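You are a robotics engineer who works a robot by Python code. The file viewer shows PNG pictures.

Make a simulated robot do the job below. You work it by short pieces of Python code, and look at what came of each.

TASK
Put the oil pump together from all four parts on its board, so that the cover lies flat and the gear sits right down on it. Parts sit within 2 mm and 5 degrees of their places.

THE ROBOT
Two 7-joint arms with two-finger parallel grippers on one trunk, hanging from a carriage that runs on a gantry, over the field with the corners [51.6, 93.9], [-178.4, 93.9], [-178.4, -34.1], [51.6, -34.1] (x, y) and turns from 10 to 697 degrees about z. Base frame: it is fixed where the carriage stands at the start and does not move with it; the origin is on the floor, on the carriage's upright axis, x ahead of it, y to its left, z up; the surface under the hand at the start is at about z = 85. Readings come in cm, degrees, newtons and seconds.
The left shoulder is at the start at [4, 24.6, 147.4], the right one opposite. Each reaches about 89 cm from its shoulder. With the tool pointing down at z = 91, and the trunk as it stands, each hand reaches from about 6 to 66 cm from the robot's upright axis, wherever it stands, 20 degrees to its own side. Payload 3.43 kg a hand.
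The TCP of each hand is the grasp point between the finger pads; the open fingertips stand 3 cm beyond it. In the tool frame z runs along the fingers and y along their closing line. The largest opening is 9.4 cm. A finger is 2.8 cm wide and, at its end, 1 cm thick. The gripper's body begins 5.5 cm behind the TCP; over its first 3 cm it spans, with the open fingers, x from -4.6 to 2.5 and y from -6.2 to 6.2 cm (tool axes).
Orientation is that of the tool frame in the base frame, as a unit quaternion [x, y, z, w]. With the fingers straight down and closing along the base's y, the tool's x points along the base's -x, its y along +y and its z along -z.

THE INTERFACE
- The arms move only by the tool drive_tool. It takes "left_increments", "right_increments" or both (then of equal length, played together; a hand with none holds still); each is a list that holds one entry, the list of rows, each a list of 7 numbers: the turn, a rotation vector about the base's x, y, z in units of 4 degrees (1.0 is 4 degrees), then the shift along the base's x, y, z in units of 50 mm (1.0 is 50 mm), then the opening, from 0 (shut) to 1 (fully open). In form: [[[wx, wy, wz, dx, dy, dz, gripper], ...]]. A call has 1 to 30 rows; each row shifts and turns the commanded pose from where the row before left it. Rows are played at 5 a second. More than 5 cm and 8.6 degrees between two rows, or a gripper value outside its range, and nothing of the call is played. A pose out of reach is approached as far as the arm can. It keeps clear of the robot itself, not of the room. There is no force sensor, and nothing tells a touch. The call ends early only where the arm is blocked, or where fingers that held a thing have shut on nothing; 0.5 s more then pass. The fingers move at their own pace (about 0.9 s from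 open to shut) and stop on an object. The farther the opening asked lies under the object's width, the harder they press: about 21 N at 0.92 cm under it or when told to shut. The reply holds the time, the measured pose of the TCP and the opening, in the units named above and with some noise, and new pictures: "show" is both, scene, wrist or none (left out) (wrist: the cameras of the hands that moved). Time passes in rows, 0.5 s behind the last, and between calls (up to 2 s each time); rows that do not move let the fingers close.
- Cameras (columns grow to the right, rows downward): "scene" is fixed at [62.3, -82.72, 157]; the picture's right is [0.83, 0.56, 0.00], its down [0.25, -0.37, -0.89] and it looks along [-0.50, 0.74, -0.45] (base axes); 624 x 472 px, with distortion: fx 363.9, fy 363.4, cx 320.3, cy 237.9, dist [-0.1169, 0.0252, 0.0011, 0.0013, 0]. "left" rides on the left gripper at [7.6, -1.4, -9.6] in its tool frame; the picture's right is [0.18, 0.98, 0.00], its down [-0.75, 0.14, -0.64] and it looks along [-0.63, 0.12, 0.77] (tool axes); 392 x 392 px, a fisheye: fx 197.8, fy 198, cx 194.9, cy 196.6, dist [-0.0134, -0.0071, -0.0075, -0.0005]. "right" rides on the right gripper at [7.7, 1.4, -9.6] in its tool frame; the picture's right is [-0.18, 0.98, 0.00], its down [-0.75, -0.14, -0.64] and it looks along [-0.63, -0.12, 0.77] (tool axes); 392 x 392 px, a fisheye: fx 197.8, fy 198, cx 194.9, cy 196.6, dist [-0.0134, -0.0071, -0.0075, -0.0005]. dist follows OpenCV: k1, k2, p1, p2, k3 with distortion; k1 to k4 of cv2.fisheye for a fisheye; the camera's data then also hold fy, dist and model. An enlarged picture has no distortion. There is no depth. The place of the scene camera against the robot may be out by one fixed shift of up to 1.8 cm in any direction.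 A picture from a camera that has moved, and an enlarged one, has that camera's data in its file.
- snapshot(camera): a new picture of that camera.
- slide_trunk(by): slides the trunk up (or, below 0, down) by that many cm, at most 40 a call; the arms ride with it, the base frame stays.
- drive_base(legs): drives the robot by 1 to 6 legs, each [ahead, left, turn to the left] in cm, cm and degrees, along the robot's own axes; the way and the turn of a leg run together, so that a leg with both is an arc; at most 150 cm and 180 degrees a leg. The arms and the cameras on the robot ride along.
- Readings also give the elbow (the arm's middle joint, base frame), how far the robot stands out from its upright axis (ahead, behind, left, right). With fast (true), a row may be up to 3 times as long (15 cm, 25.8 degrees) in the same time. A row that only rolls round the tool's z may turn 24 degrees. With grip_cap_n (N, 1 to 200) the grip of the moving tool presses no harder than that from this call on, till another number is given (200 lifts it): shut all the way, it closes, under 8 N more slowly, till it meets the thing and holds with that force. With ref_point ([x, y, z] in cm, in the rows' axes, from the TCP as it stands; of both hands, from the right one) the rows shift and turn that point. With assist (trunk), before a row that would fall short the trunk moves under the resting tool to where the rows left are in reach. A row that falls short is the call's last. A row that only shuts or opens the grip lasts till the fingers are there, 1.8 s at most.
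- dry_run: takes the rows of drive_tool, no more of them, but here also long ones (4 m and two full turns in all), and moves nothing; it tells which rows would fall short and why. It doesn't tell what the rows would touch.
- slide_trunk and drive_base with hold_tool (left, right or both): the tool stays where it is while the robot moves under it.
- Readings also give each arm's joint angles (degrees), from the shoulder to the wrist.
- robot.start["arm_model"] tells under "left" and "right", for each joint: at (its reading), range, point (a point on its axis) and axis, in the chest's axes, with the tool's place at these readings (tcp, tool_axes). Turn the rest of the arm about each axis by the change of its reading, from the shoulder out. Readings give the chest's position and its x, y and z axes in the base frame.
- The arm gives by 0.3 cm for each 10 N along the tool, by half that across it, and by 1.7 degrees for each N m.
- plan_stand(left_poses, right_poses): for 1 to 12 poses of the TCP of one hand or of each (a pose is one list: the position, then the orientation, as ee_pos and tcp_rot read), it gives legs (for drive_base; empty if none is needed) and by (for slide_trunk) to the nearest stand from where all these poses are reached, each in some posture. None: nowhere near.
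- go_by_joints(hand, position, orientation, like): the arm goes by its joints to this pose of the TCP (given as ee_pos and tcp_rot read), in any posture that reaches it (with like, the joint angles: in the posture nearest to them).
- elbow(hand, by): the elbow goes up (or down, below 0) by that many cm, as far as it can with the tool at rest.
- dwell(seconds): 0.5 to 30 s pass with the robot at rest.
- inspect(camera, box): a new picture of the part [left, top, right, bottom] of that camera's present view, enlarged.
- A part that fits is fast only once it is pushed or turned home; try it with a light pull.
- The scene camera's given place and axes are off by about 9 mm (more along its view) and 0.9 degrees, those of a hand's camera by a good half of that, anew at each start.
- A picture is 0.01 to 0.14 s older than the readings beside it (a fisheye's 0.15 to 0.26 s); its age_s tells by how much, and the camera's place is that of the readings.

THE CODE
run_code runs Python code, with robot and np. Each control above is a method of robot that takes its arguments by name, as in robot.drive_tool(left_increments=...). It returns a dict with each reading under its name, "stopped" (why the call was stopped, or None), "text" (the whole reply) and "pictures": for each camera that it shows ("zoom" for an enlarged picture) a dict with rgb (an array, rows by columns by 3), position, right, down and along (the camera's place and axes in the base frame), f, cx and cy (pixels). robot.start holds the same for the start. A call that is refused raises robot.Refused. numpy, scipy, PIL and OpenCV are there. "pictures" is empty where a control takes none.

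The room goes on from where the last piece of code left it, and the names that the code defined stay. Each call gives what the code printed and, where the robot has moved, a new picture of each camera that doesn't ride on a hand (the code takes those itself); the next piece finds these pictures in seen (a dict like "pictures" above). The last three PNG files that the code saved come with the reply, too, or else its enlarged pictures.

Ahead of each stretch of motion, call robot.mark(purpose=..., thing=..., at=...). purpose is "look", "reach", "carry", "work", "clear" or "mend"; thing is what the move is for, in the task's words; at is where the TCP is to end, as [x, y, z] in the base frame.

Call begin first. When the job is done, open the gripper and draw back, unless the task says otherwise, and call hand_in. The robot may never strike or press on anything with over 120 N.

Request:
begin()

```text
The code runs in /workdir/runs/start0.
time_s: 0.0
left_ee_pos: [40.46, 34.96, 114.66]
left_tcp_rot: [0.0, 1.0, 0.0, 0.0]
left_width: 9.42
left_joint angles: [81.0, 66.7, -90.3, 114.5, -83.7, -6.8, 137.5]
left_elbow: [19.97, 54.62, 144.7]
right_ee_pos: [46.28, -0.01, 110.53]
right_tcp_rot: [-0.001, 1.0, 0.001, 0.001]
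right_width: 9.42
right_joint angles: [18.7, -9.3, -30.3, 94.5, 4.1, -115.2, 27.8]
right_elbow: [17.45, -17.69, 116.66]
trunk travel left (down, up): [-70.7, 7.4]
robot x, y, heading: [0.09, 0.16, -0.2]
stands out: [51.5, 9.4, 61.6, 31.2]
chest position: [-0.03, -0.06, 147.51]
chest axes: [[1.0, 0.0, 0.0], [0.0, 1.0, 0.0], [0.0, 0.0, 1.0]]
at 0 s; pictures: scene
```

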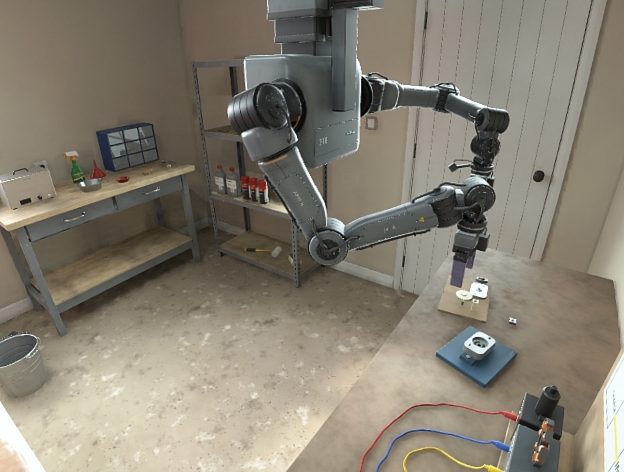

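```python
print(robot.start.keys())
print(robot.start['text'])
print(robot.start['arm_model'])
from PIL import Image
def save(p,name,scale=1):
    im=Image.fromarray(p['rgb'])
    if scale!=1: im=im.resize((int(im.width*scale),int(im.height*scale)),Image.LANCZOS)
    im.save(name)
r=robot.inspect(camera='scene',box=[425,255,535,395])
print(r['text']); z1=r['pictures']['zoom']; print({k:v for k,v in z1.items() if k!='rgb'}, z1['rgb'].shape)
save(z1,'a.png')
r=robot.snapshot(camera='right'); pr=r['pictures']['right']; save(pr,'b.png',2)
print({k:v for k,v in pr.items() if k!='rgb'})
r=robot.snapshot(camera='left'); pl=r['pictures']['left']; save(pl,'c.png',2)
print({k:v for k,v in pl.items() if k!='rgb'})
```

```text
dict_keys(['stopped', 'text', 'time_s', 'left_ee_pos', 'left_tcp_rot', 'left_width', 'left_joint angles', 'left_elbow', 'right_ee_pos', 'right_tcp_rot', 'right_width', 'right_joint angles', 'right_elbow', 'trunk travel left (down, up)', 'robot x, y, heading', 'stands out', 'chest position', 'chest axes', 'pictures', 'arm_model'])
time_s: 0.0
left_ee_pos: [40.46, 34.96, 114.66]
left_tcp_rot: [0.0, 1.0, 0.0, 0.0]
left_width: 9.42
left_joint angles: [81.0, 66.7, -90.3, 114.5, -83.7, -6.8, 137.5]
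left_elbow: [19.97, 54.62, 144.7]
right_ee_pos: [46.28, -0.01, 110.53]
right_tcp_rot: [-0.001, 1.0, 0.001, 0.001]
right_width: 9.42
right_joint angles: [18.7, -9.3, -30.3, 94.5, 4.1, -115.2, 27.8]
right_elbow: [17.45, -17.69, 116.66]
trunk travel left (down, up): [-70.7, 7.4]
robot x, y, heading: [0.09, 0.16, -0.2]
stands out: [51.5, 9.4, 61.6, 31.2]
chest position: [-0.03, -0.06, 147.51]
chest axes: [[1.0, 0.0, 0.0], [0.0, 1.0, 0.0], [0.0, 0.0, 1.0]]
{'left': {'at': [81.0, 66.69, -90.33, 114.53, -83.65, -6.77, 137.51], 'range': [[-66.0, 170.0], [-23.0, 147.0], [-147.0, 147.0], [2.0, 144.0], [-84.0, 84.0], [-115.0, 115.0], [-172.0, 172.0]], 'point': [[4.0, 17.32, 0.0], [4.0, 24.62, 0.0], [7.97, 33.95, -0.63], [20.08, 54.49, -2.56], [41.1, 35.61, -6.05], [40.42, 34.99, -13.81], [40.41, 34.99, -19.31]], 'axis': [[0.0, -1.0, 0.0], [0.1565, 0.0, 0.9877], [-0.3908, -0.9184, 0.0619], [-0.1617, 0.0023, -0.9868], [-0.7318, -0.6712, 0.1184], [-0.6759, 0.737, 0.0004], [0.0007, 0.0001, 1.0]], 'slides': [False, False, False, False, False, False, False], 'tcp': [40.41, 34.99, -32.81], 'tool_axes': [[-1.0, -0.0006, 0.0007], [-0.0006, 1.0, -0.0001], [-0.0007, -0.0001, -1.0]]}, 'right': {'at': [18.74, -9.27, -30.33, 94.5, 4.13, -115.16, 27.83], 'range': [[-66.0, 170.0], [-23.0, 147.0], [-147.0, 147.0], [2.0, 144.0], [-84.0, 84.0], [-115.0, 115.0], [-172.0, 172.0]], 'point': [[4.0, -17.32, 0.0], [4.0, -24.62, 0.0], [7.22, -22.98, -9.5], [17.22, -17.6, -30.55], [40.02, -3.27, -21.3], [46.27, 0.02, -17.96], [46.29, 0.03, -23.46]], 'axis': [[0.0, -1.0, 0.0], [-0.947, 0.0, -0.3214], [0.3172, 0.1612, -0.9346], [0.5228, -0.8519, 0.0305], [0.3783, 0.1998, -0.9039], [0.4665, -0.8845, -0.0002], [0.0024, 0.0015, -1.0]], 'slides': [False, False, False, False, False, False, False], 'tcp': [46.32, 0.05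, -36.96], 'tool_axes': [[-1.0, 0.0003, -0.0024], [0.0003, 1.0, 0.0015], [0.0024, 0.0015, -1.0]]}}
3.15 times; it has an f, cx and cy of its own
{'position': array([ 62.3 , -82.72, 157.  ]), 'right': array([0.8269, 0.5624, 0.    ]), 'down': array([ 0.2514, -0.3696, -0.8945]), 'along': array([-0.5031,  0.7397, -0.447 ]), 'f': 1146.0, 'cx': -213.1, 'cy': -54.5, 'age_s': 0.117} (471, 624, 3)
{'position': array([ 38.74,   1.43, 119.99]), 'right': array([0.1849, 0.9827, 0.0028]), 'down': array([ 0.7517, -0.1434,  0.6438]), 'along': array([ 0.633 , -0.1169, -0.7653]), 'f': 197.8, 'cx': 194.9, 'cy': 196.6, 'fy': 198.0, 'dist': array([-0.0134, -0.0071, -0.0075, -0.0005]), 'model': 'fisheye', 'age_s': 0.209}
{'position': array([ 32.72,  33.6 , 124.29]), 'right': array([-0.1846,  0.9828,  0.    ]), 'down': array([0.7543, 0.1416, 0.6411]), 'along': array([ 0.63  ,  0.1184, -0.7674]), 'f': 197.8, 'cx': 194.9, 'cy': 196.6, 'fy': 198.0, 'dist': array([-0.0134, -0.0071, -0.0075, -0.0005]), 'model': 'fisheye', 'age_s': 0.216}
at 0 s; pictures: a.png, b.png, c.png
```

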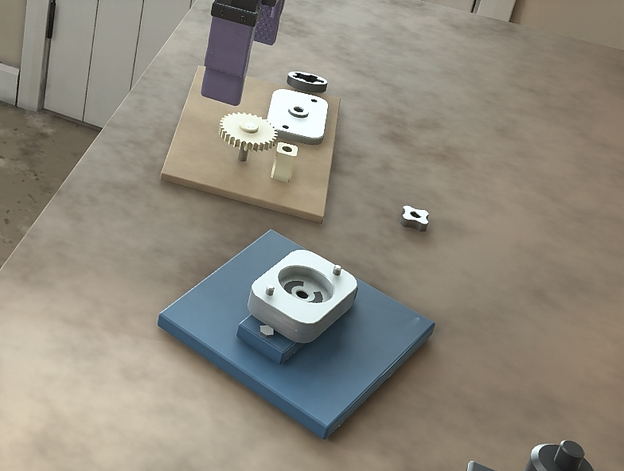

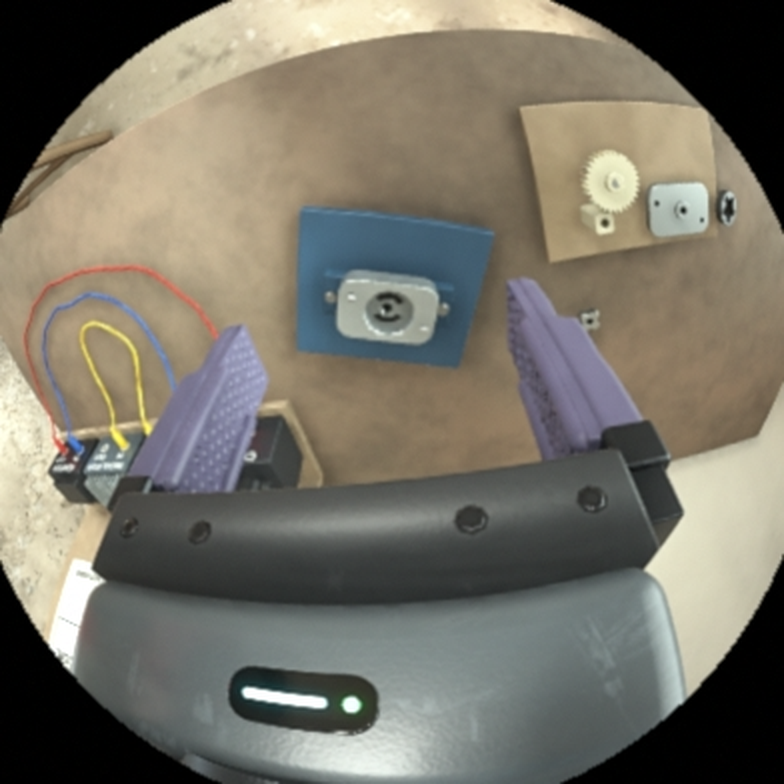

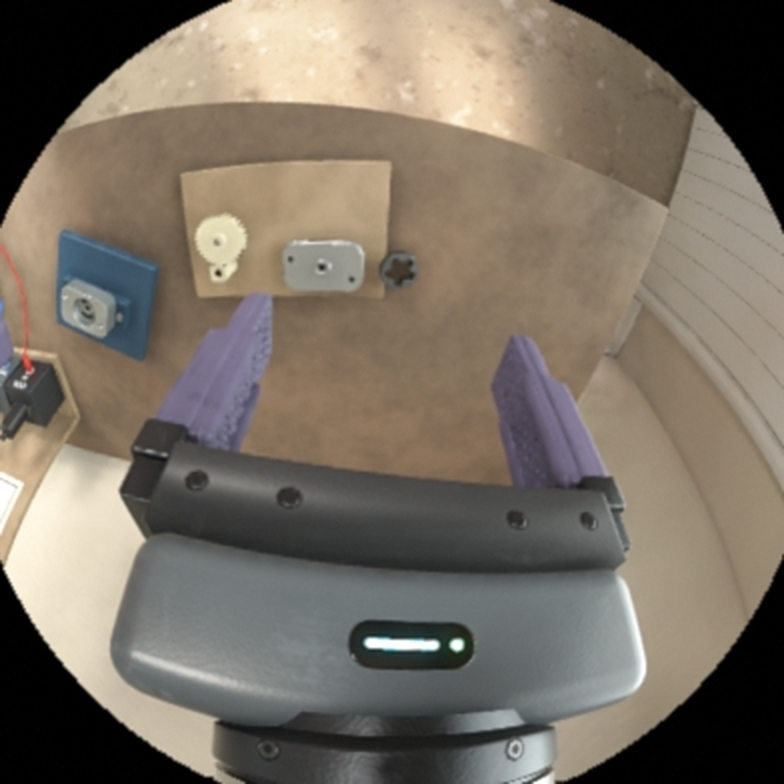

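```python
def insp(cam,box,name=None):
    r=robot.inspect(camera=cam,box=box); z=r['pictures']['zoom']
    if name: save(z,name)
    return z
zs1=insp('scene',[445,270,500,315],'a.png')
zs2=insp('scene',[455,320,505,365],'b.png')
zs3=insp('scene',[495,305,535,335],'c.png')
for z in (zs1,zs2,zs3): print({k:v for k,v in z.items() if k!='rgb'}, z['rgb'].shape)
```

```text
{'position': array([ 62.3 , -82.72, 157.  ]), 'right': array([0.8269, 0.5624, 0.    ]), 'down': array([ 0.2514, -0.3696, -0.8945]), 'along': array([-0.5031,  0.7397, -0.447 ]), 'f': 3647.4, 'cx': -1250.6, 'cy': -326.5, 'age_s': 0.117} (471, 624, 3)
{'position': array([ 62.3 , -82.72, 157.  ]), 'right': array([0.8269, 0.5624, 0.    ]), 'down': array([ 0.2514, -0.3696, -0.8945]), 'along': array([-0.5031,  0.7397, -0.447 ]), 'f': 3513.3, 'cx': -1281.2, 'cy': -809.4, 'age_s': 0.117} (471, 624, 3)
{'position': array([ 62.3 , -82.72, 157.  ]), 'right': array([0.8269, 0.5624, 0.    ]), 'down': array([ 0.2514, -0.3696, -0.8945]), 'along': array([-0.5031,  0.7397, -0.447 ]), 'f': 4909.1, 'cx': -2417.8, 'cy': -917.0, 'age_s': 0.117} (471, 624, 3)
at 0 s; pictures: a.png, b.png, c.png
```

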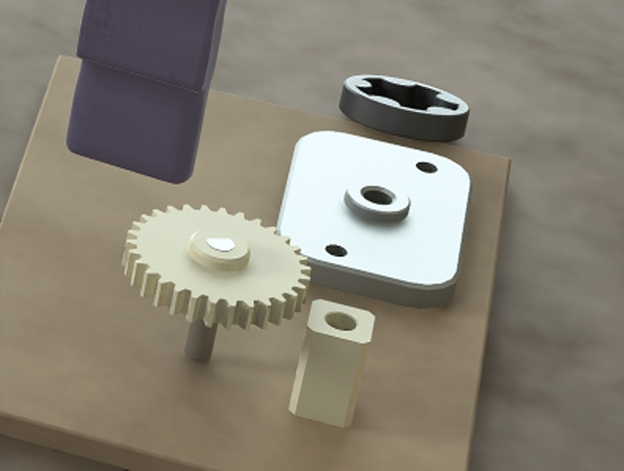

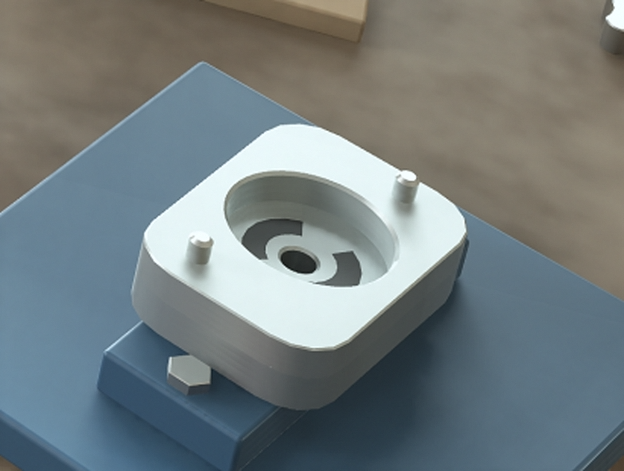

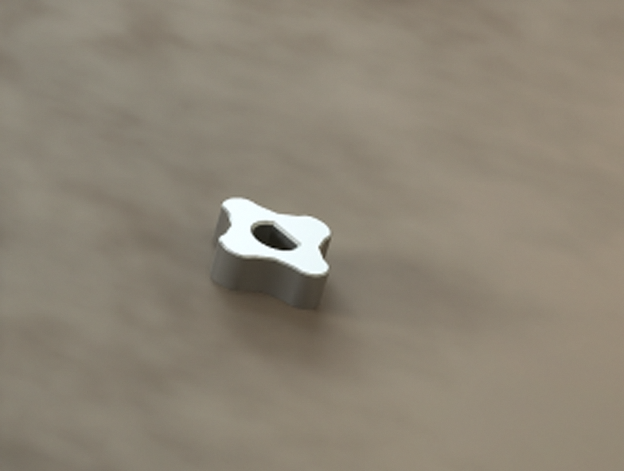

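```python
zr1=insp('right',[160,120,230,190],'a.png')
zr2=insp('right',[280,65,380,135],'b.png')
zl1=insp('left',[90,90,220,160],'c.png')
for z in (zr1,zr2,zl1): print({k:v for k,v in z.items() if k!='rgb'}, z['rgb'].shape)
```

```text
{'position': array([ 38.74,   1.43, 119.99]), 'right': array([0.1849, 0.9827, 0.0028]), 'down': array([ 0.7517, -0.1434,  0.6438]), 'along': array([ 0.633 , -0.1169, -0.7653]), 'f': 1031.6, 'cx': 195.1, 'cy': 426.4, 'age_s': 0.209} (392, 392, 3)
{'position': array([ 38.74,   1.43, 119.99]), 'right': array([0.1849, 0.9827, 0.0028]), 'down': array([ 0.7517, -0.1434,  0.6438]), 'along': array([ 0.633 , -0.1169, -0.7653]), 'f': 217.9, 'cx': -75.5, 'cy': 467.1, 'age_s': 0.209} (392, 392, 3)
{'position': array([ 32.72,  33.6 , 124.29]), 'right': array([-0.1846,  0.9828,  0.    ]), 'down': array([0.7543, 0.1416, 0.6411]), 'along': array([ 0.63  ,  0.1184, -0.7674]), 'f': 480.3, 'cx': 323.3, 'cy': 405.2, 'age_s': 0.216} (392, 392, 3)
at 0 s; pictures: a.png, b.png, c.png
```

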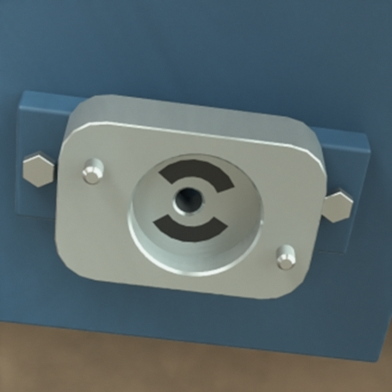

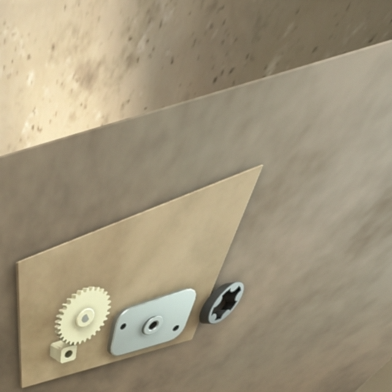

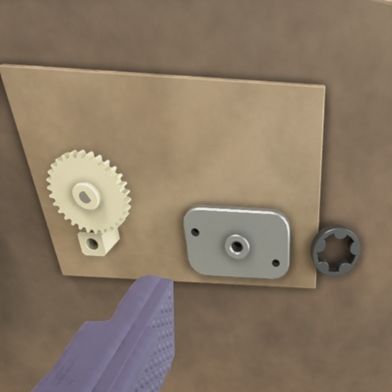

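```python
import cv2, pickle
from scipy.spatial.transform import Rotation as Rot
def insp(cam,box,name=None,scale=2):
    r=robot.inspect(camera=cam,box=[int(round(b)) for b in box]); z=dict(r['pictures']['zoom']); z['cam']=cam
    if name: save(z,name,scale)
    return z
def meta(z): return {k:v for k,v in z.items() if k in('f','cx','cy')}
L0_gear=insp('left',[85,100,135,150],'a.png')
L0_cov=insp('left',[135,105,190,160],'b.png')
L0_out=insp('left',[180,115,220,155],'c.png')
for z in (L0_gear,L0_cov,L0_out): print(meta(z))
```

```text
{'f': 1039.0, 'cx': 723.9, 'cy': 642.4}
{'f': 1179.3, 'cx': 410.8, 'cy': 612.3}
{'f': 1462.3, 'cx': 155.1, 'cy': 674.0}
at 0 s; pictures: a.png, b.png, c.png
```

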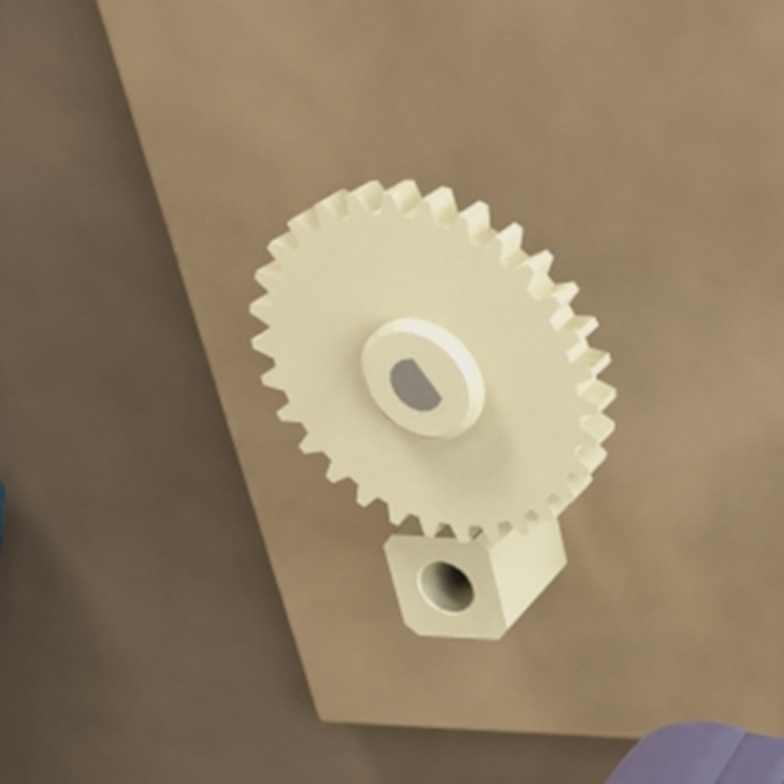

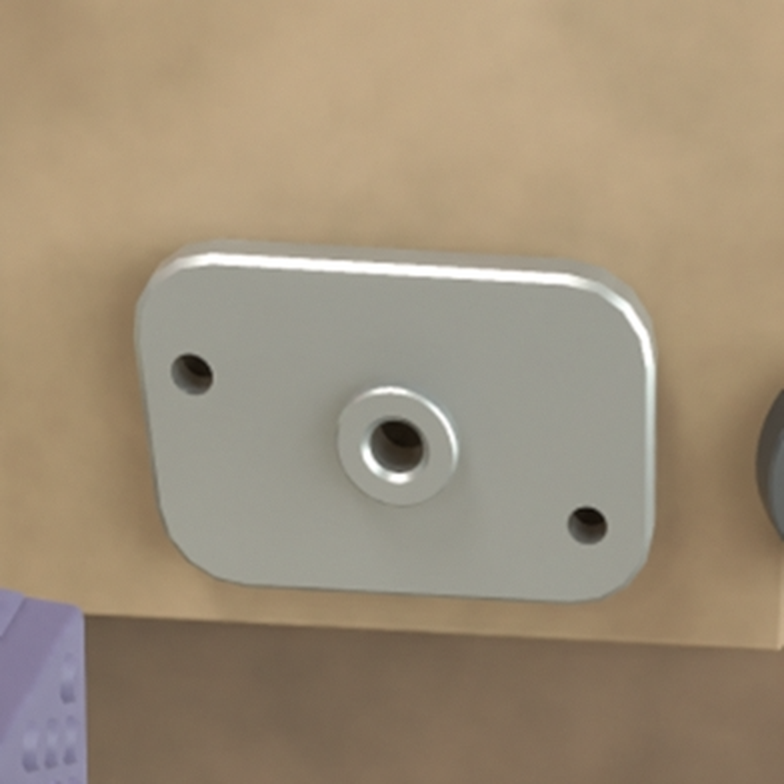

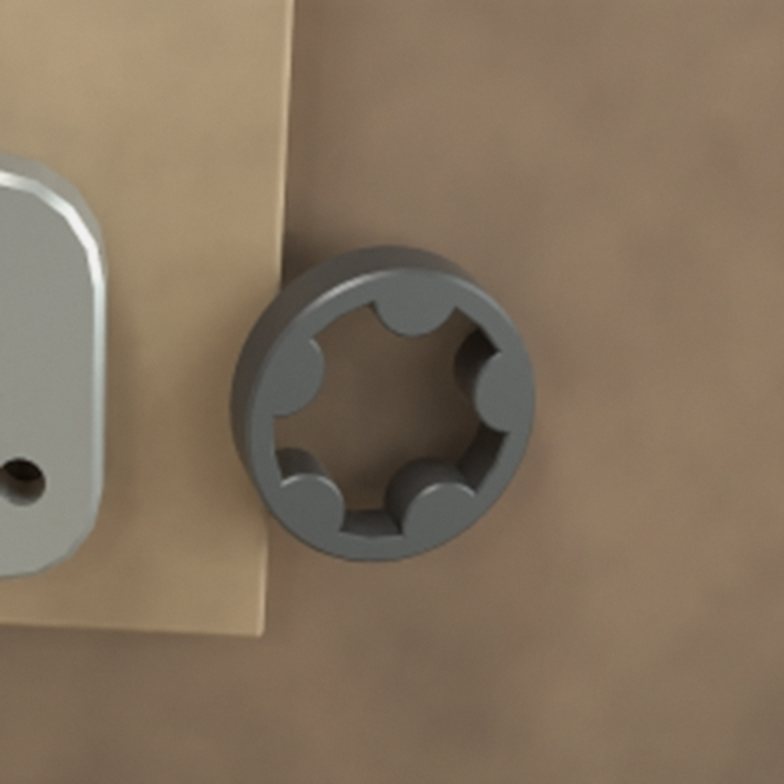

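```python
R0_gear=insp('right',[283,72,328,120],'a.png')
R0_inn=insp('right',[280,145,310,175],'b.png')
R0_hou=insp('right',[160,122,226,188],'c.png')
for z in (R0_gear,R0_inn,R0_hou): print(meta(z))
```

```text
{'f': 785.2, 'cx': -399.3, 'cy': 739.1}
{'f': 1462.3, 'cx': -641.6, 'cy': 505.0}
{'f': 1095.4, 'cx': 207.2, 'cy': 439.5}
at 0 s; pictures: a.png, b.png, c.png
```

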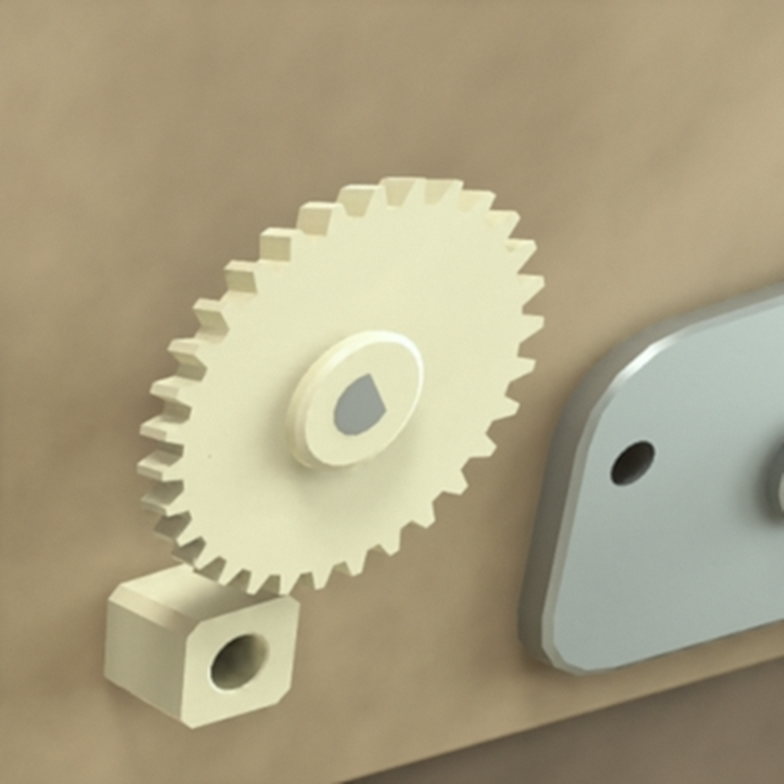

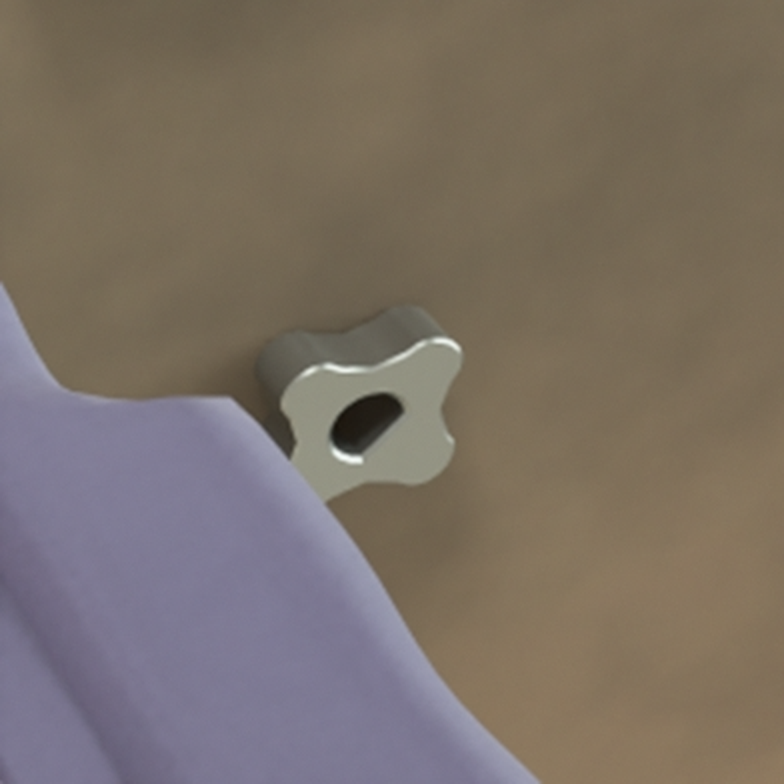

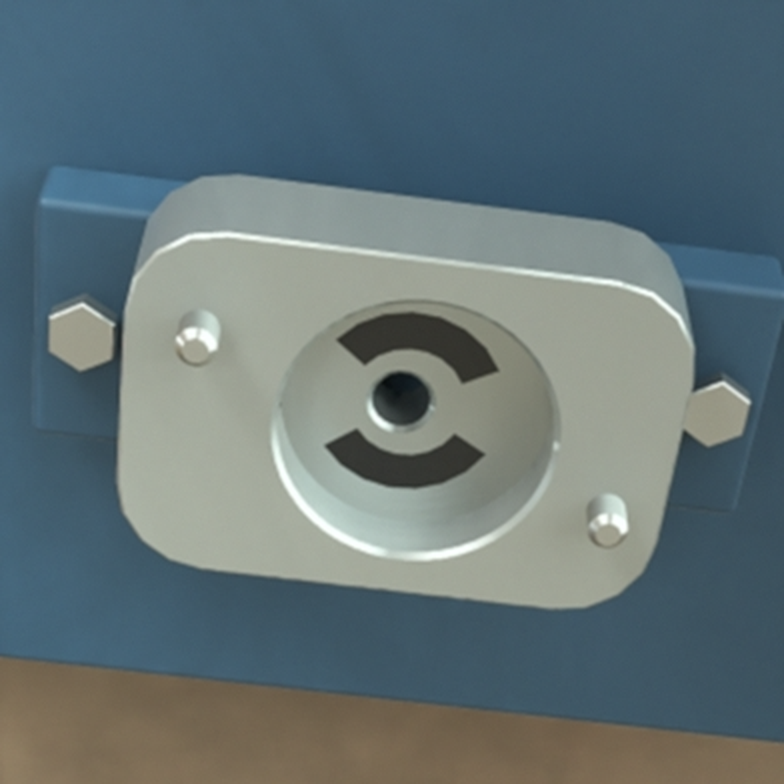

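```python
L0_hou=insp('left',[25,135,65,175],'a.png')
R0_cov=insp('right',[320,85,372,125],'b.png')
S0_gear=insp('scene',[450,285,485,312],'c.png',1.5)
for z in (L0_hou,R0_cov,S0_gear): print(meta(z))
def Rm(z): return np.array([z['right'],z['down'],z['along']]).T
def ray(z,u,v):
    d=Rm(z)@np.array([(u-z['cx'])/z['f'],(v-z['cy'])/z['f'],1.0]); return np.array(z['position'],float),d/np.linalg.norm(d)
def tri(rays):
    A=np.zeros((3,3));b=np.zeros(3)
    for p,d in rays:
        M=np.eye(3)-np.outer(d,d);A+=M;b+=M@p
    X=np.linalg.solve(A,b)
    return X,[round(float(np.linalg.norm(np.cross(X-p,d))),2) for p,d in rays]
np.set_printoptions(precision=3,suppress=True)
print('gear top',tri([ray(L0_gear,418/2,383/2),ray(R0_gear,362/2,403/2)]), tri([ray(L0_gear,418/2,383/2),ray(R0_gear,362/2,403/2),ray(zs1,220,244)]))
print('holder',tri([ray(L0_gear,446/2,587/2),ray(R0_gear,239/2,662/2)]),tri([ray(L0_gear,446/2,587/2),ray(R0_gear,239/2,662/2),ray(zs1,340,320)]))
print('cover h1',tri([ray(L0_cov,192/2,373/2),ray(R0_gear,633/2,463/2)]),tri([ray(L0_cov,192/2,373/2),ray(R0_gear,633/2,463/2),ray(zs1,336,250)]))
print('dowel1',tri([ray(R0_hou,196/2,348/2),ray(zs2,201,238)]))
print('dowel2',tri([ray(R0_hou,609/2,531/2),ray(zs2,407,176)]))
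print('inner',tri([ray(R0_inn,370/2,428/2),ray(zs3,275,236)]))
print('outer',tri([ray(L0_out,391/2,416/2),ray(zs1,405,95)]))
```

```text
{'f': 801.3, 'cx': 1019.6, 'cy': 432.6}
{'f': 439.5, 'cx': -346.0, 'cy': 526.9}
{'f': 4909.1, 'cx': -1717.4, 'cy': -601.2}
gear top (array([45.46 , 19.347, 89.665]), [0.3, 0.3]) (array([46.127, 19.64 , 90.027]), [0.5, 1.1, 1.59])
holder (array([49.437, 18.923, 88.485]), [0.23, 0.23]) (array([50.058, 19.224, 88.884]), [0.55, 1.02, 1.56])
cover h1 (array([47.884, 26.219, 86.565]), [0.19, 0.19]) (array([48.618, 26.525, 86.717]), [0.62, 0.97, 1.58])
dowel1 (array([53.777, -3.794, 91.102]), [1.44, 1.44])
dowel2 (array([57.944,  1.728, 90.922]), [1.34, 1.34])
inner (array([62.628, 20.334, 85.525]), [1.11, 1.11])
outer (array([48.771, 37.884, 86.665]), [1.14, 1.14])
at 0 s; pictures: a.png, b.png, c.png
```

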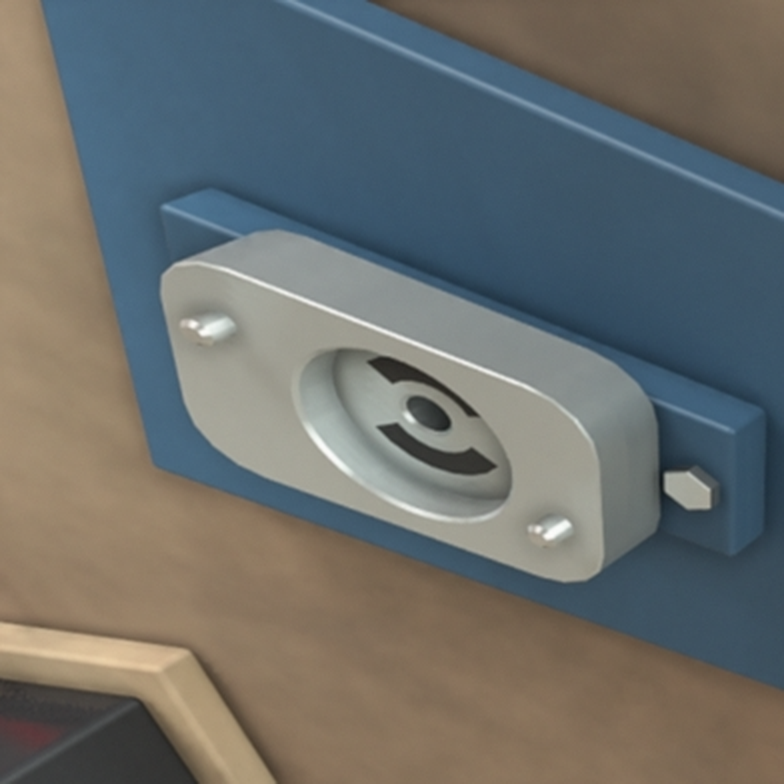

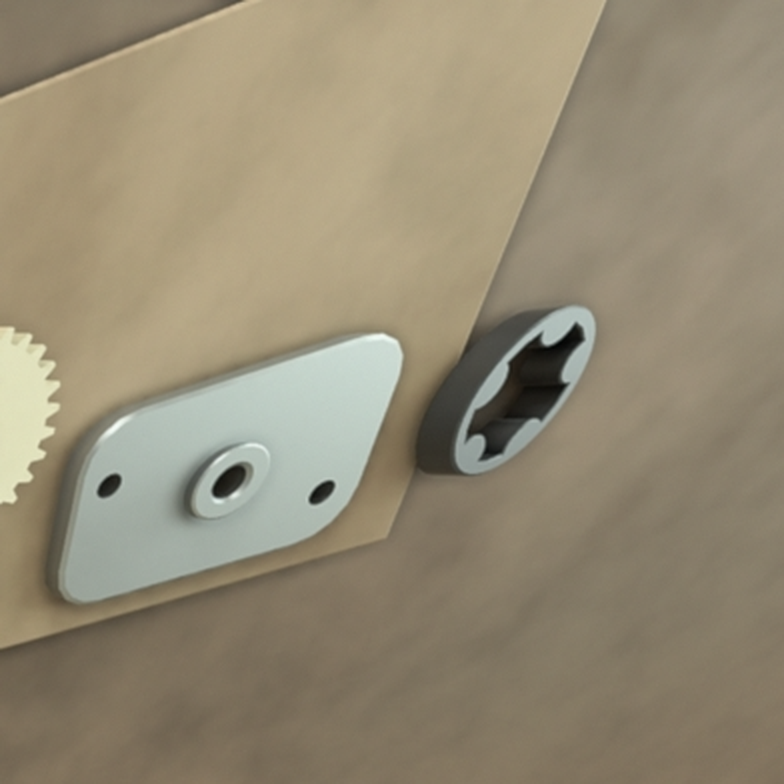

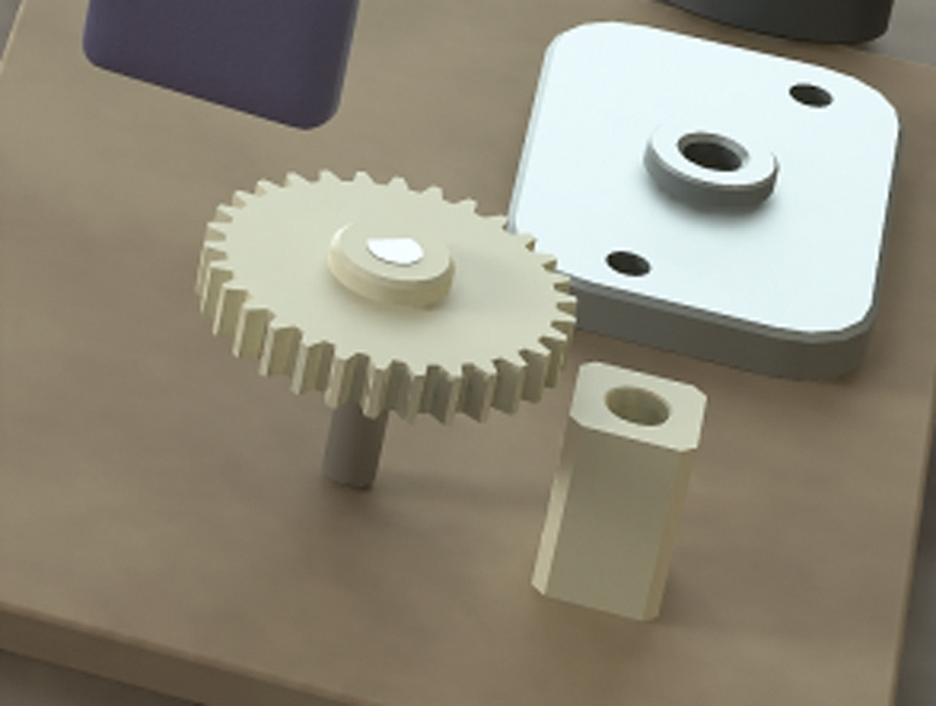

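```python
for i in range(4):
    r=robot.snapshot(camera='left'); p=r['pictures']['left']; print(r.keys() if i==0 else '', p['position'],p['along'],p['right'])
print(r['text'])
L0_f1=insp('left',[85,140,150,205],'a.png')
L0_f2=insp('left',[235,160,300,225],'b.png')
S0_lh=insp('scene',[440,140,510,210],'c.png',1.5)
```

```text
dict_keys(['stopped', 'text', 'taken', 'pictures']) [ 32.72  33.6  124.29] [ 0.63   0.118 -0.767] [-0.185  0.983  0.   ]
 [ 32.72  33.6  124.29] [ 0.63   0.118 -0.767] [-0.185  0.983  0.   ]
 [ 32.72  33.6  124.29] [ 0.63   0.118 -0.767] [-0.185  0.983  0.   ]
 [ 32.72  33.6  124.29] [ 0.63   0.118 -0.767] [-0.185  0.983  0.   ]
taken
at 0 s; pictures: a.png, b.png, c.png
```

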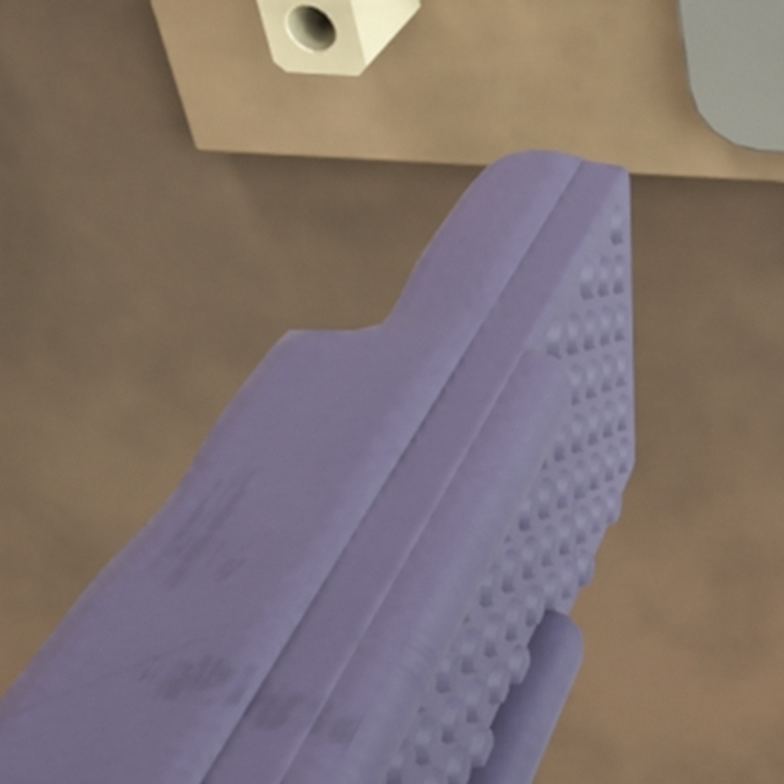

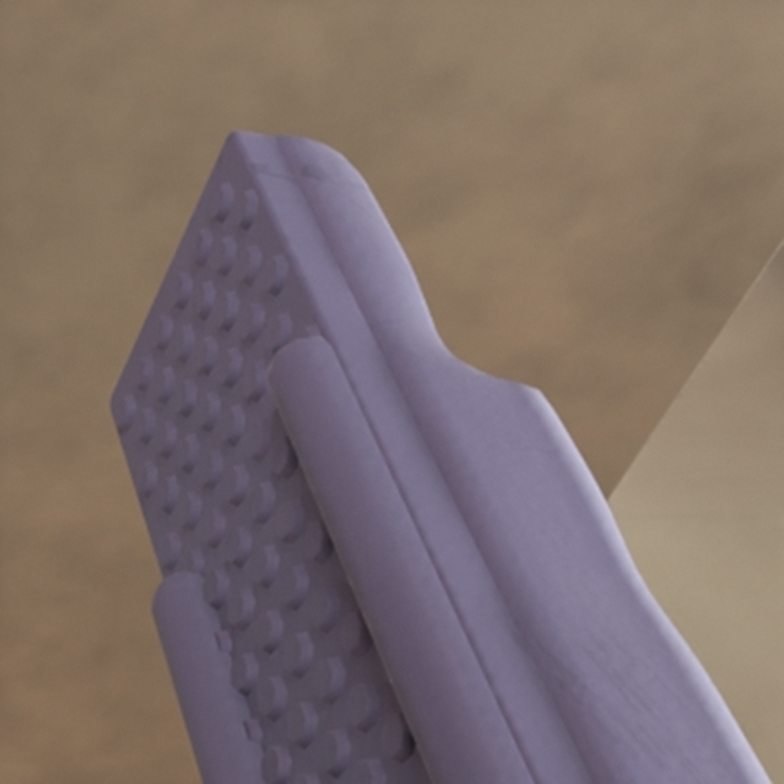

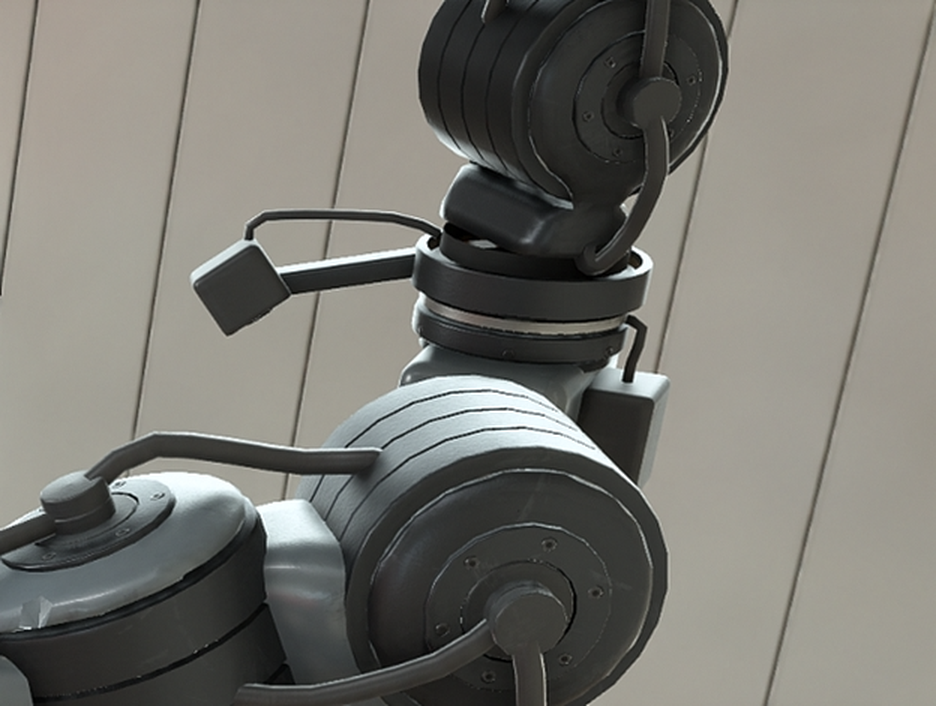

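```python
st=robot.start
def T_of(r,h): return np.array(r[h+'_ee_pos'],float), Rot.from_quat(r[h+'_tcp_rot']).as_matrix()
pL,RL=T_of(st,'left'); pR,RR=T_of(st,'right')
print(RL.T@(L0_f1['position']-pL), RL.T@Rm(L0_f1))
print(RR.T@(R0_hou['position']-pR), RR.T@Rm(R0_hou))
def hit(z,u,v,h):
    p,d=ray(z,u,v); return p+d*(h-p[2])/d[2]
for z,u,v in [(L0_f1,630,168),(L0_f1,635,465),(L0_f2,233,129),(L0_f2,110,405)]:
    print(RL.T@(hit(z,u/2,v/2,pL[2]-3)-pL))
R0_f1=insp('right',[85,155,150,220],'a.png')
R0_f2=insp('right',[240,130,305,195],'b.png')
S0_rh=insp('scene',[435,225,500,295],'c.png',1.5)
```

```text
[ 7.74 -1.36 -9.63] [[ 0.185 -0.754 -0.63 ]
 [ 0.983  0.142  0.118]
 [ 0.    -0.641  0.767]]
[ 7.518  1.474 -9.472] [[-0.187 -0.753 -0.631]
 [ 0.982 -0.144 -0.12 ]
 [-0.    -0.643  0.766]]
[ 1.113 -4.413  3.   ]
[-1.484 -4.405  3.   ]
[1.141 4.665 3.   ]
[-1.492  4.686  3.   ]
at 0 s; pictures: a.png, b.png, c.png
```

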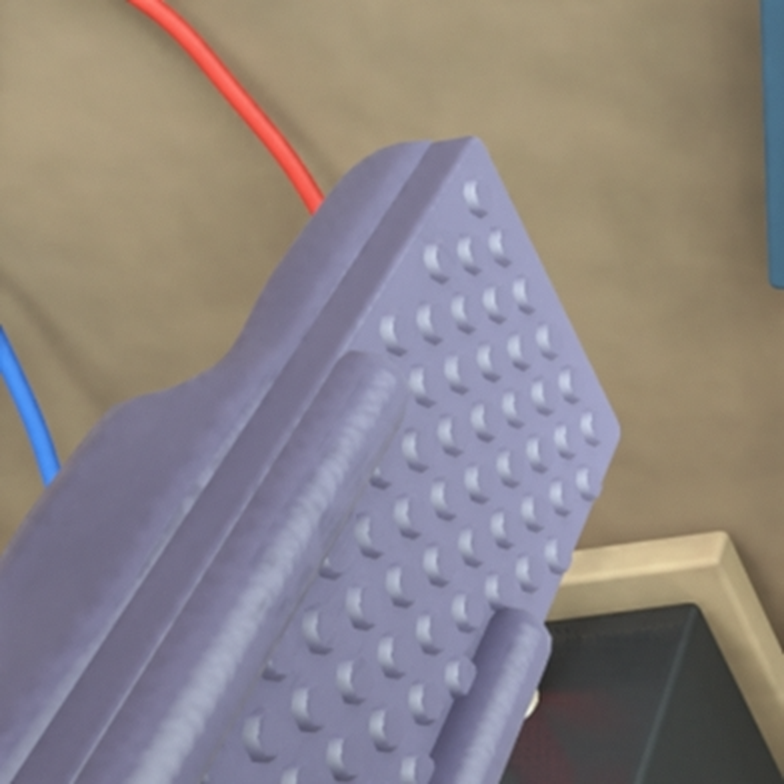

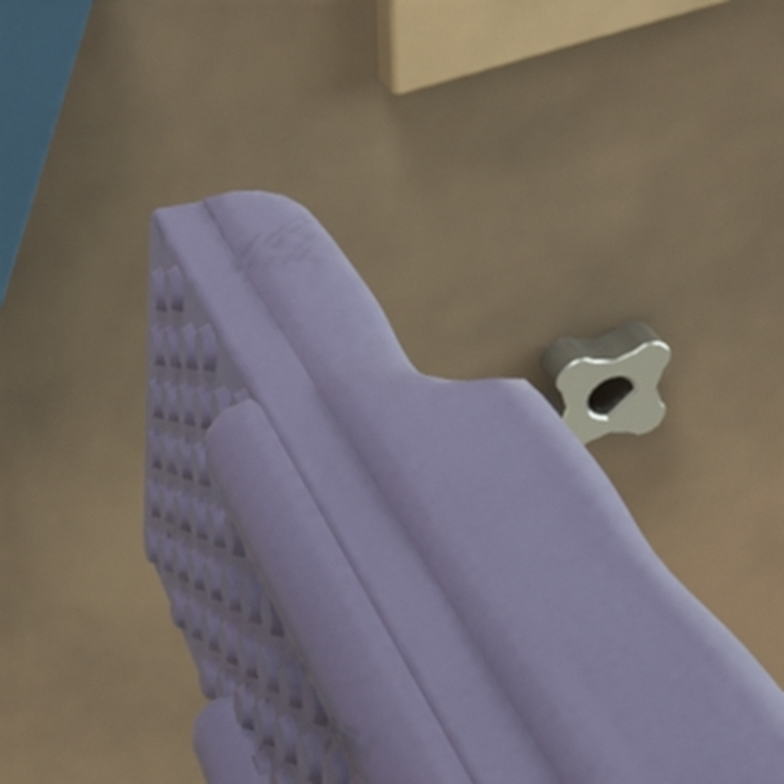

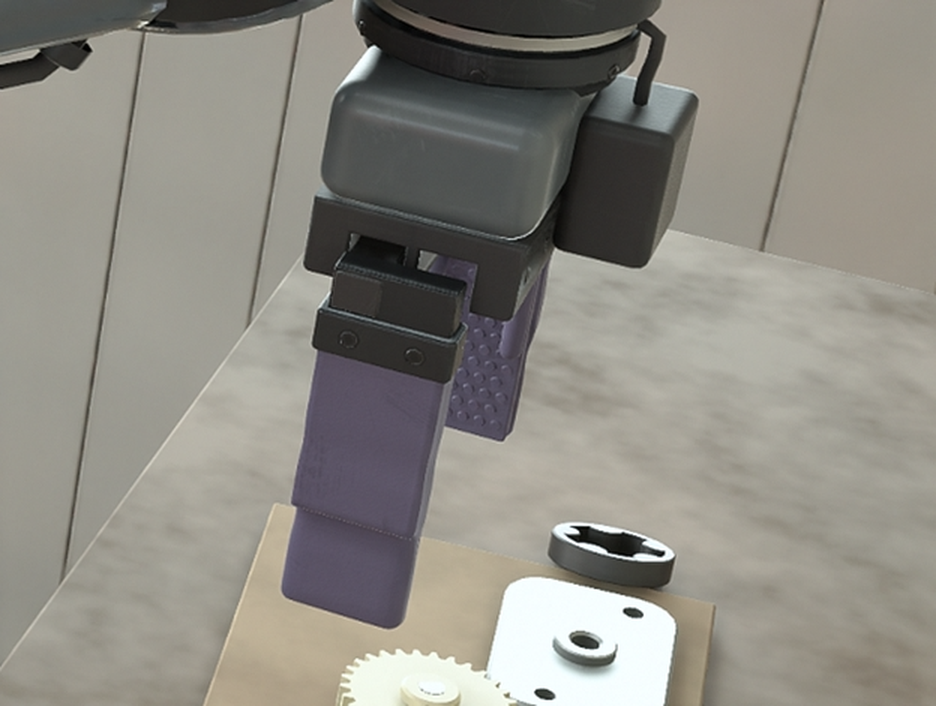

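```python
from scipy.optimize import least_squares
MOUNT={'left':(RL.T@(L0_f1['position']-pL), RL.T@Rm(L0_f1)),'right':(RR.T@(R0_hou['position']-pR), RR.T@Rm(R0_hou))}
def ortho(M):
    U,_,V=np.linalg.svd(M); return U@V
for z in (z1,zs1,zs2,zs3): z['cam']='scene'
CAL={c:np.zeros(6) for c in('left','right','scene')}   # shift (camera axes, cm), rotvec (camera axes, deg)
def campose(z,cal=None):
    c=(cal or CAL)[z['cam']]
    if '_R' not in z: z['_R']=ortho(Rm(z))
    R=z['_R']
    return np.array(z['position'],float)+R@c[:3], R@Rot.from_rotvec(np.radians(c[3:])).as_matrix()
def proj(z,X,cal=None):
    p,R=campose(z,cal); Y=(np.atleast_2d(X)-p)@R
    return np.c_[Y[:,0]/Y[:,2]*z['f']+z['cx'],Y[:,1]/Y[:,2]*z['f']+z['cy']]
def ray(z,u,v):
    p,R=campose(z); d=R@np.array([(u-z['cx'])/z['f'],(v-z['cy'])/z['f'],1.0]); return p,d/np.linalg.norm(d)
def px(u,v,s): return ((u+.5)/s-.5,(v+.5)/s-.5)
OBS=[]
def ob(n,z,u,v,s=2): OBS.append((n,z,px(u,v,s)))
ob('gear',L0_gear,418,383);ob('gear',R0_gear,362,403);ob('gear',S0_gear,395,250,1.5)
ob('gD1',L0_gear,413,358);ob('gD1',R0_gear,370,373);ob('gD2',L0_gear,442,401);ob('gD2',R0_gear,386,410)
ob('hold',L0_gear,446,587);ob('hold',R0_gear,239,662);ob('hold',S0_gear,637,405,1.5)
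ob('c1',L0_cov,192,373);ob('c1',R0_gear,633,463);ob('c1',R0_cov,109,486);ob('c1',S0_gear,628,263,1.5)
ob('c2',L0_cov,588,525);ob('c2',R0_cov,322,492);ob('c2',S0_gear,811,95,1.5)
ob('c0',L0_cov,395,449);ob('c0',R0_cov,232,481);ob('c0',S0_gear,713,152,1.5)
ob('b1',L0_gear,321,719);ob('b1',L0_f1,198,148);ob('b1',R0_f2,396,95);ob('b1',z1,322,217,1)
ob('b2',L0_out,262,635);ob('b2',R0_cov,388,537);ob('b2',zs1,511,158,1)
ob('d1',R0_hou,196,348);ob('d1',L0_hou,189,330);ob('d1',zs2,201,238,1)
ob('d2',R0_hou,609,531);ob('d2',L0_hou,537,533);ob('d2',zs2,407,176,1)
ob('hex2',R0_hou,717,414);ob('hex2',L0_hou,687,490)
ob('hex1',R0_hou,81,338);ob('hex1',zs2,189,369,1)
for n,a,b in [('k1',(336,341),(367,362)),('k2',(365,364),(392,384)),('k3',(463,383),(468,417)),('k5',(358,429),(397,422)),('k6',(324,446),(376,427)),('k7',(455,434),(478,446)),('k8',(485,454),(497,465))]:
    ob(n,R0_hou,*a);ob(n,L0_hou,*b)
ob('sh',R0_hou,401,400);ob('sh',L0_hou,427,413);ob('sh',zs2,299,260,1)
ob('inn',R0_inn,370,428);ob('inn',zs3,275,236,1)
ob('out',L0_out,391,416);ob('out',zs1,405,95,1);ob('out',R0_cov,528,387)
FOB=[(L0_f1,px(630,168,2),1,-1),(L0_f1,px(635,465,2),-1,-1),(L0_f2,px(233,129,2),1,1),(L0_f2,px(110,405,2),-1,1),
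     (R0_f1,px(479,134,2),1,-1),(R0_f1,px(622,432,2),-1,-1),(R0_f2,px(151,209,2),1,1),(R0_f2,px(144,556,2),-1,1)]
names=sorted({o[0] for o in OBS})
X0=np.array([tri([ray(z,*uv) for n,z,uv in OBS if n==m])[0] for m in names])
def res(x):
    cal={'left':x[:6],'right':x[6:12],'scene':x[12:18]}; w,g,zt=x[18:21]; X=dict(zip(names,x[21:].reshape(-1,3)))
    r=[(proj(z,X[n],cal)[0]-uv)/0.8 for n,z,uv in OBS]
    for z,uv,sx,sy in FOB:
        p,R=(pL,RL) if z['cam']=='left' else (pR,RR)
        r.append((proj(z,p+R@[sx*w/2,sy*g/2,zt],cal)[0]-uv)/1.5)
    r+= [x[:6]/[.3,.3,.5,.4,.4,.4],x[6:12]/[.3,.3,.5,.4,.4,.4],x[12:18]/[1.2,1.2,1.5,.7,.7,.7],[(w-2.75)/.1,(g-9.45)/.08,(zt-3)/.05,(X['b1'][2]-X['b2'][2])/.02,(X['c1'][2]-X['c2'][2])/.01,(X['d1'][2]-X['d2'][2])/.01,(X['hex1'][2]-X['hex2'][2])/.01,(X['inn'][2]-X['out'][2])/.05]]
    return np.concatenate(r)
s=least_squares(res,np.r_[np.zeros(18),2.75,9.45,3,X0.ravel()],loss='soft_l1')
sd=np.sqrt(np.diag(np.linalg.inv(s.jac.T@s.jac)))
print(s.x[:21],'\n',sd[:21],np.sqrt(np.mean(s.fun**2)))
CAL={'left':s.x[:6],'right':s.x[6:12],'scene':s.x[12:18]}
LM=dict(zip(names,s.x[21:].reshape(-1,3)))
for n,e in zip(names,sd[21:].reshape(-1,3)): print(n,LM[n],e)
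print(np.round(s.fun,1))
```

```text
[ 0.088 -0.04  -0.777  0.097 -0.607 -0.075  0.554 -0.06   0.459 -0.242
 -0.453 -0.69  -2.643 -0.597  0.535 -0.548 -0.012 -0.024  2.735  9.463
  3.   ] 
 [0.043 0.07  0.137 0.22  0.138 0.087 0.043 0.073 0.126 0.254 0.154 0.092
 0.271 0.392 0.804 0.185 0.156 0.28  0.032 0.077 0.049] 0.7694247245882225
b1 [53.999 14.167 85.676] [0.148 0.049 0.212]
b2 [51.258 35.977 85.67 ] [0.151 0.077 0.213]
c0 [48.245 29.034 86.981] [0.134 0.053 0.197]
c1 [47.772 25.646 86.591] [0.132 0.047 0.199]
c2 [49.152 32.285 86.59 ] [0.14  0.062 0.199]
d1 [52.712 -4.122 90.795] [0.132 0.074 0.209]
d2 [56.714  1.356 90.797] [0.152 0.061 0.209]
gD1 [44.888 18.777 90.028] [0.113 0.04  0.174]
gD2 [45.456 19.16  90.042] [0.116 0.04  0.175]
gear [45.29  18.789 89.969] [0.114 0.04  0.179]
hex1 [53.399 -6.309 88.345] [0.139 0.094 0.215]
hex2 [56.429  3.258 88.344] [0.153 0.057 0.215]
hold [49.161 18.357 88.934] [0.125 0.043 0.191]
inn [61.075 19.012 86.009] [0.182 0.072 0.249]
k1 [53.788 -2.328 89.084] [0.149 0.078 0.236]
k2 [54.231 -1.967 89.111] [0.15  0.077 0.235]
k3 [54.797 -0.55  89.126] [0.15  0.07  0.229]
k5 [55.27  -2.287 89.135] [0.156 0.08  0.237]
k6 [55.503 -2.875 89.092] [0.159 0.084 0.241]
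k7 [55.724 -0.837 88.936] [0.156 0.073 0.233]
k8 [56.054 -0.417 89.121] [0.156 0.071 0.231]
out [47.471 37.142 86.196] [0.141 0.077 0.207]
sh [54.914 -1.52  89.114] [0.144 0.07  0.218]
[ 0.4 -0.2 -0.5  0.3 -0.1 -0.4  0.  -0.1  0.   0.1  0.  -1.2  0.3  1.
 -0.4 -0.7  0.3 -0.3  0.7  0.1 -0.3  0.7  0.1 -0.5  0.4 -0.4  0.   0.6
 -0.3  0.2  0.7 -0.3  0.   0.2  0.  -0.3  0.   0.5  0.  -0.1  0.2  0.3
 -0.   0.  -0.3 -1.2  1.6  0.6 -0.3  0.7  0.7 -0.1 -0.5  0.1 -1.6  0.1
  0.7  0.9 -0.2 -0.8 -0.1 -1.3  0.1  1.1  0.1  0.3  0.2  0.  -0.4  0.1
  0.2  0.  -0.1  0.2  0.   0.1  0.  -0.2  0.1  0.4  0.  -0.7  0.1  0.3
  0.  -0.5 -0.  -0.1 -0.   0.1  0.1  0.3  0.  -0.5 -0.1 -0.2 -0.   0.3
 -0.  -0.1 -0.   0.2  0.8 -0.  -0.6  0.3 -0.2  0.3 -0.3  0.2  0.  -0.5
  0.7 -0.7 -0.1 -0.3 -1.8  2.1  0.1 -0.4  0.4  0.2 -0.2  0.3 -0.3  0.1
 -0.8  0.8  0.5  0.5 -0.2 -0.3  0.3 -5.   0.3 -0.1 -1.6  0.2 -1.5 -0.2
  1.8 -0.2  0.9 -0.6 -1.1 -1.7 -2.2 -0.5  0.4 -0.8 -0.  -0.  -0.1  0.2
 -0.   0.3  0.1 -0.2  0.1 -3.7]
at 0 s; pictures: none, as the robot has not moved
```

```python
def orth(z,c,h,half,n=700,grid=1.0):
    # top view: columns = +y, rows = +x
    t=(np.arange(n)+.5)/n*2*half-half
    Y,X=np.meshgrid(c[1]+t,c[0]+t)
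    uv=proj(z,np.c_[X.ravel(),Y.ravel(),np.full(X.size,h)]).astype(np.float32).reshape(n,n,2)
    im=cv2.remap(np.ascontiguousarray(z['rgb']),uv[...,0],uv[...,1],cv2.INTER_CUBIC)
    if grid:
        for a in np.arange(-np.floor(half/grid)*grid,half,grid):
            for b in np.arange(-np.floor(half/grid)*grid,half,grid):
                cv2.drawMarker(im,(int(round((a+half)/2/half*n-.5)),int(round((b+half)/2/half*n-.5))),(255,0,0) if abs(a)+abs(b)>1e-6 else (0,255,0),cv2.MARKER_CROSS,5,1)
    return im
def sv(im,name): Image.fromarray(im).save(name)
sv(np.hstack([orth(L0_out,LM['out'],86.1,2.5),orth(R0_inn,LM['inn'],86.1,2.5)]),'a.png')
sv(np.hstack([orth(L0_cov,LM['c0'],86.59,5),orth(R0_hou,LM['sh'],90.2,5)]),'b.png')
sv(np.hstack([orth(L0_gear,LM['gear'],89.7,3.5),orth(R0_gear,LM['gear'],89.7,3.5)]),'c.png')
```

```text
at 0 s; pictures: a.png, b.png, c.png
```

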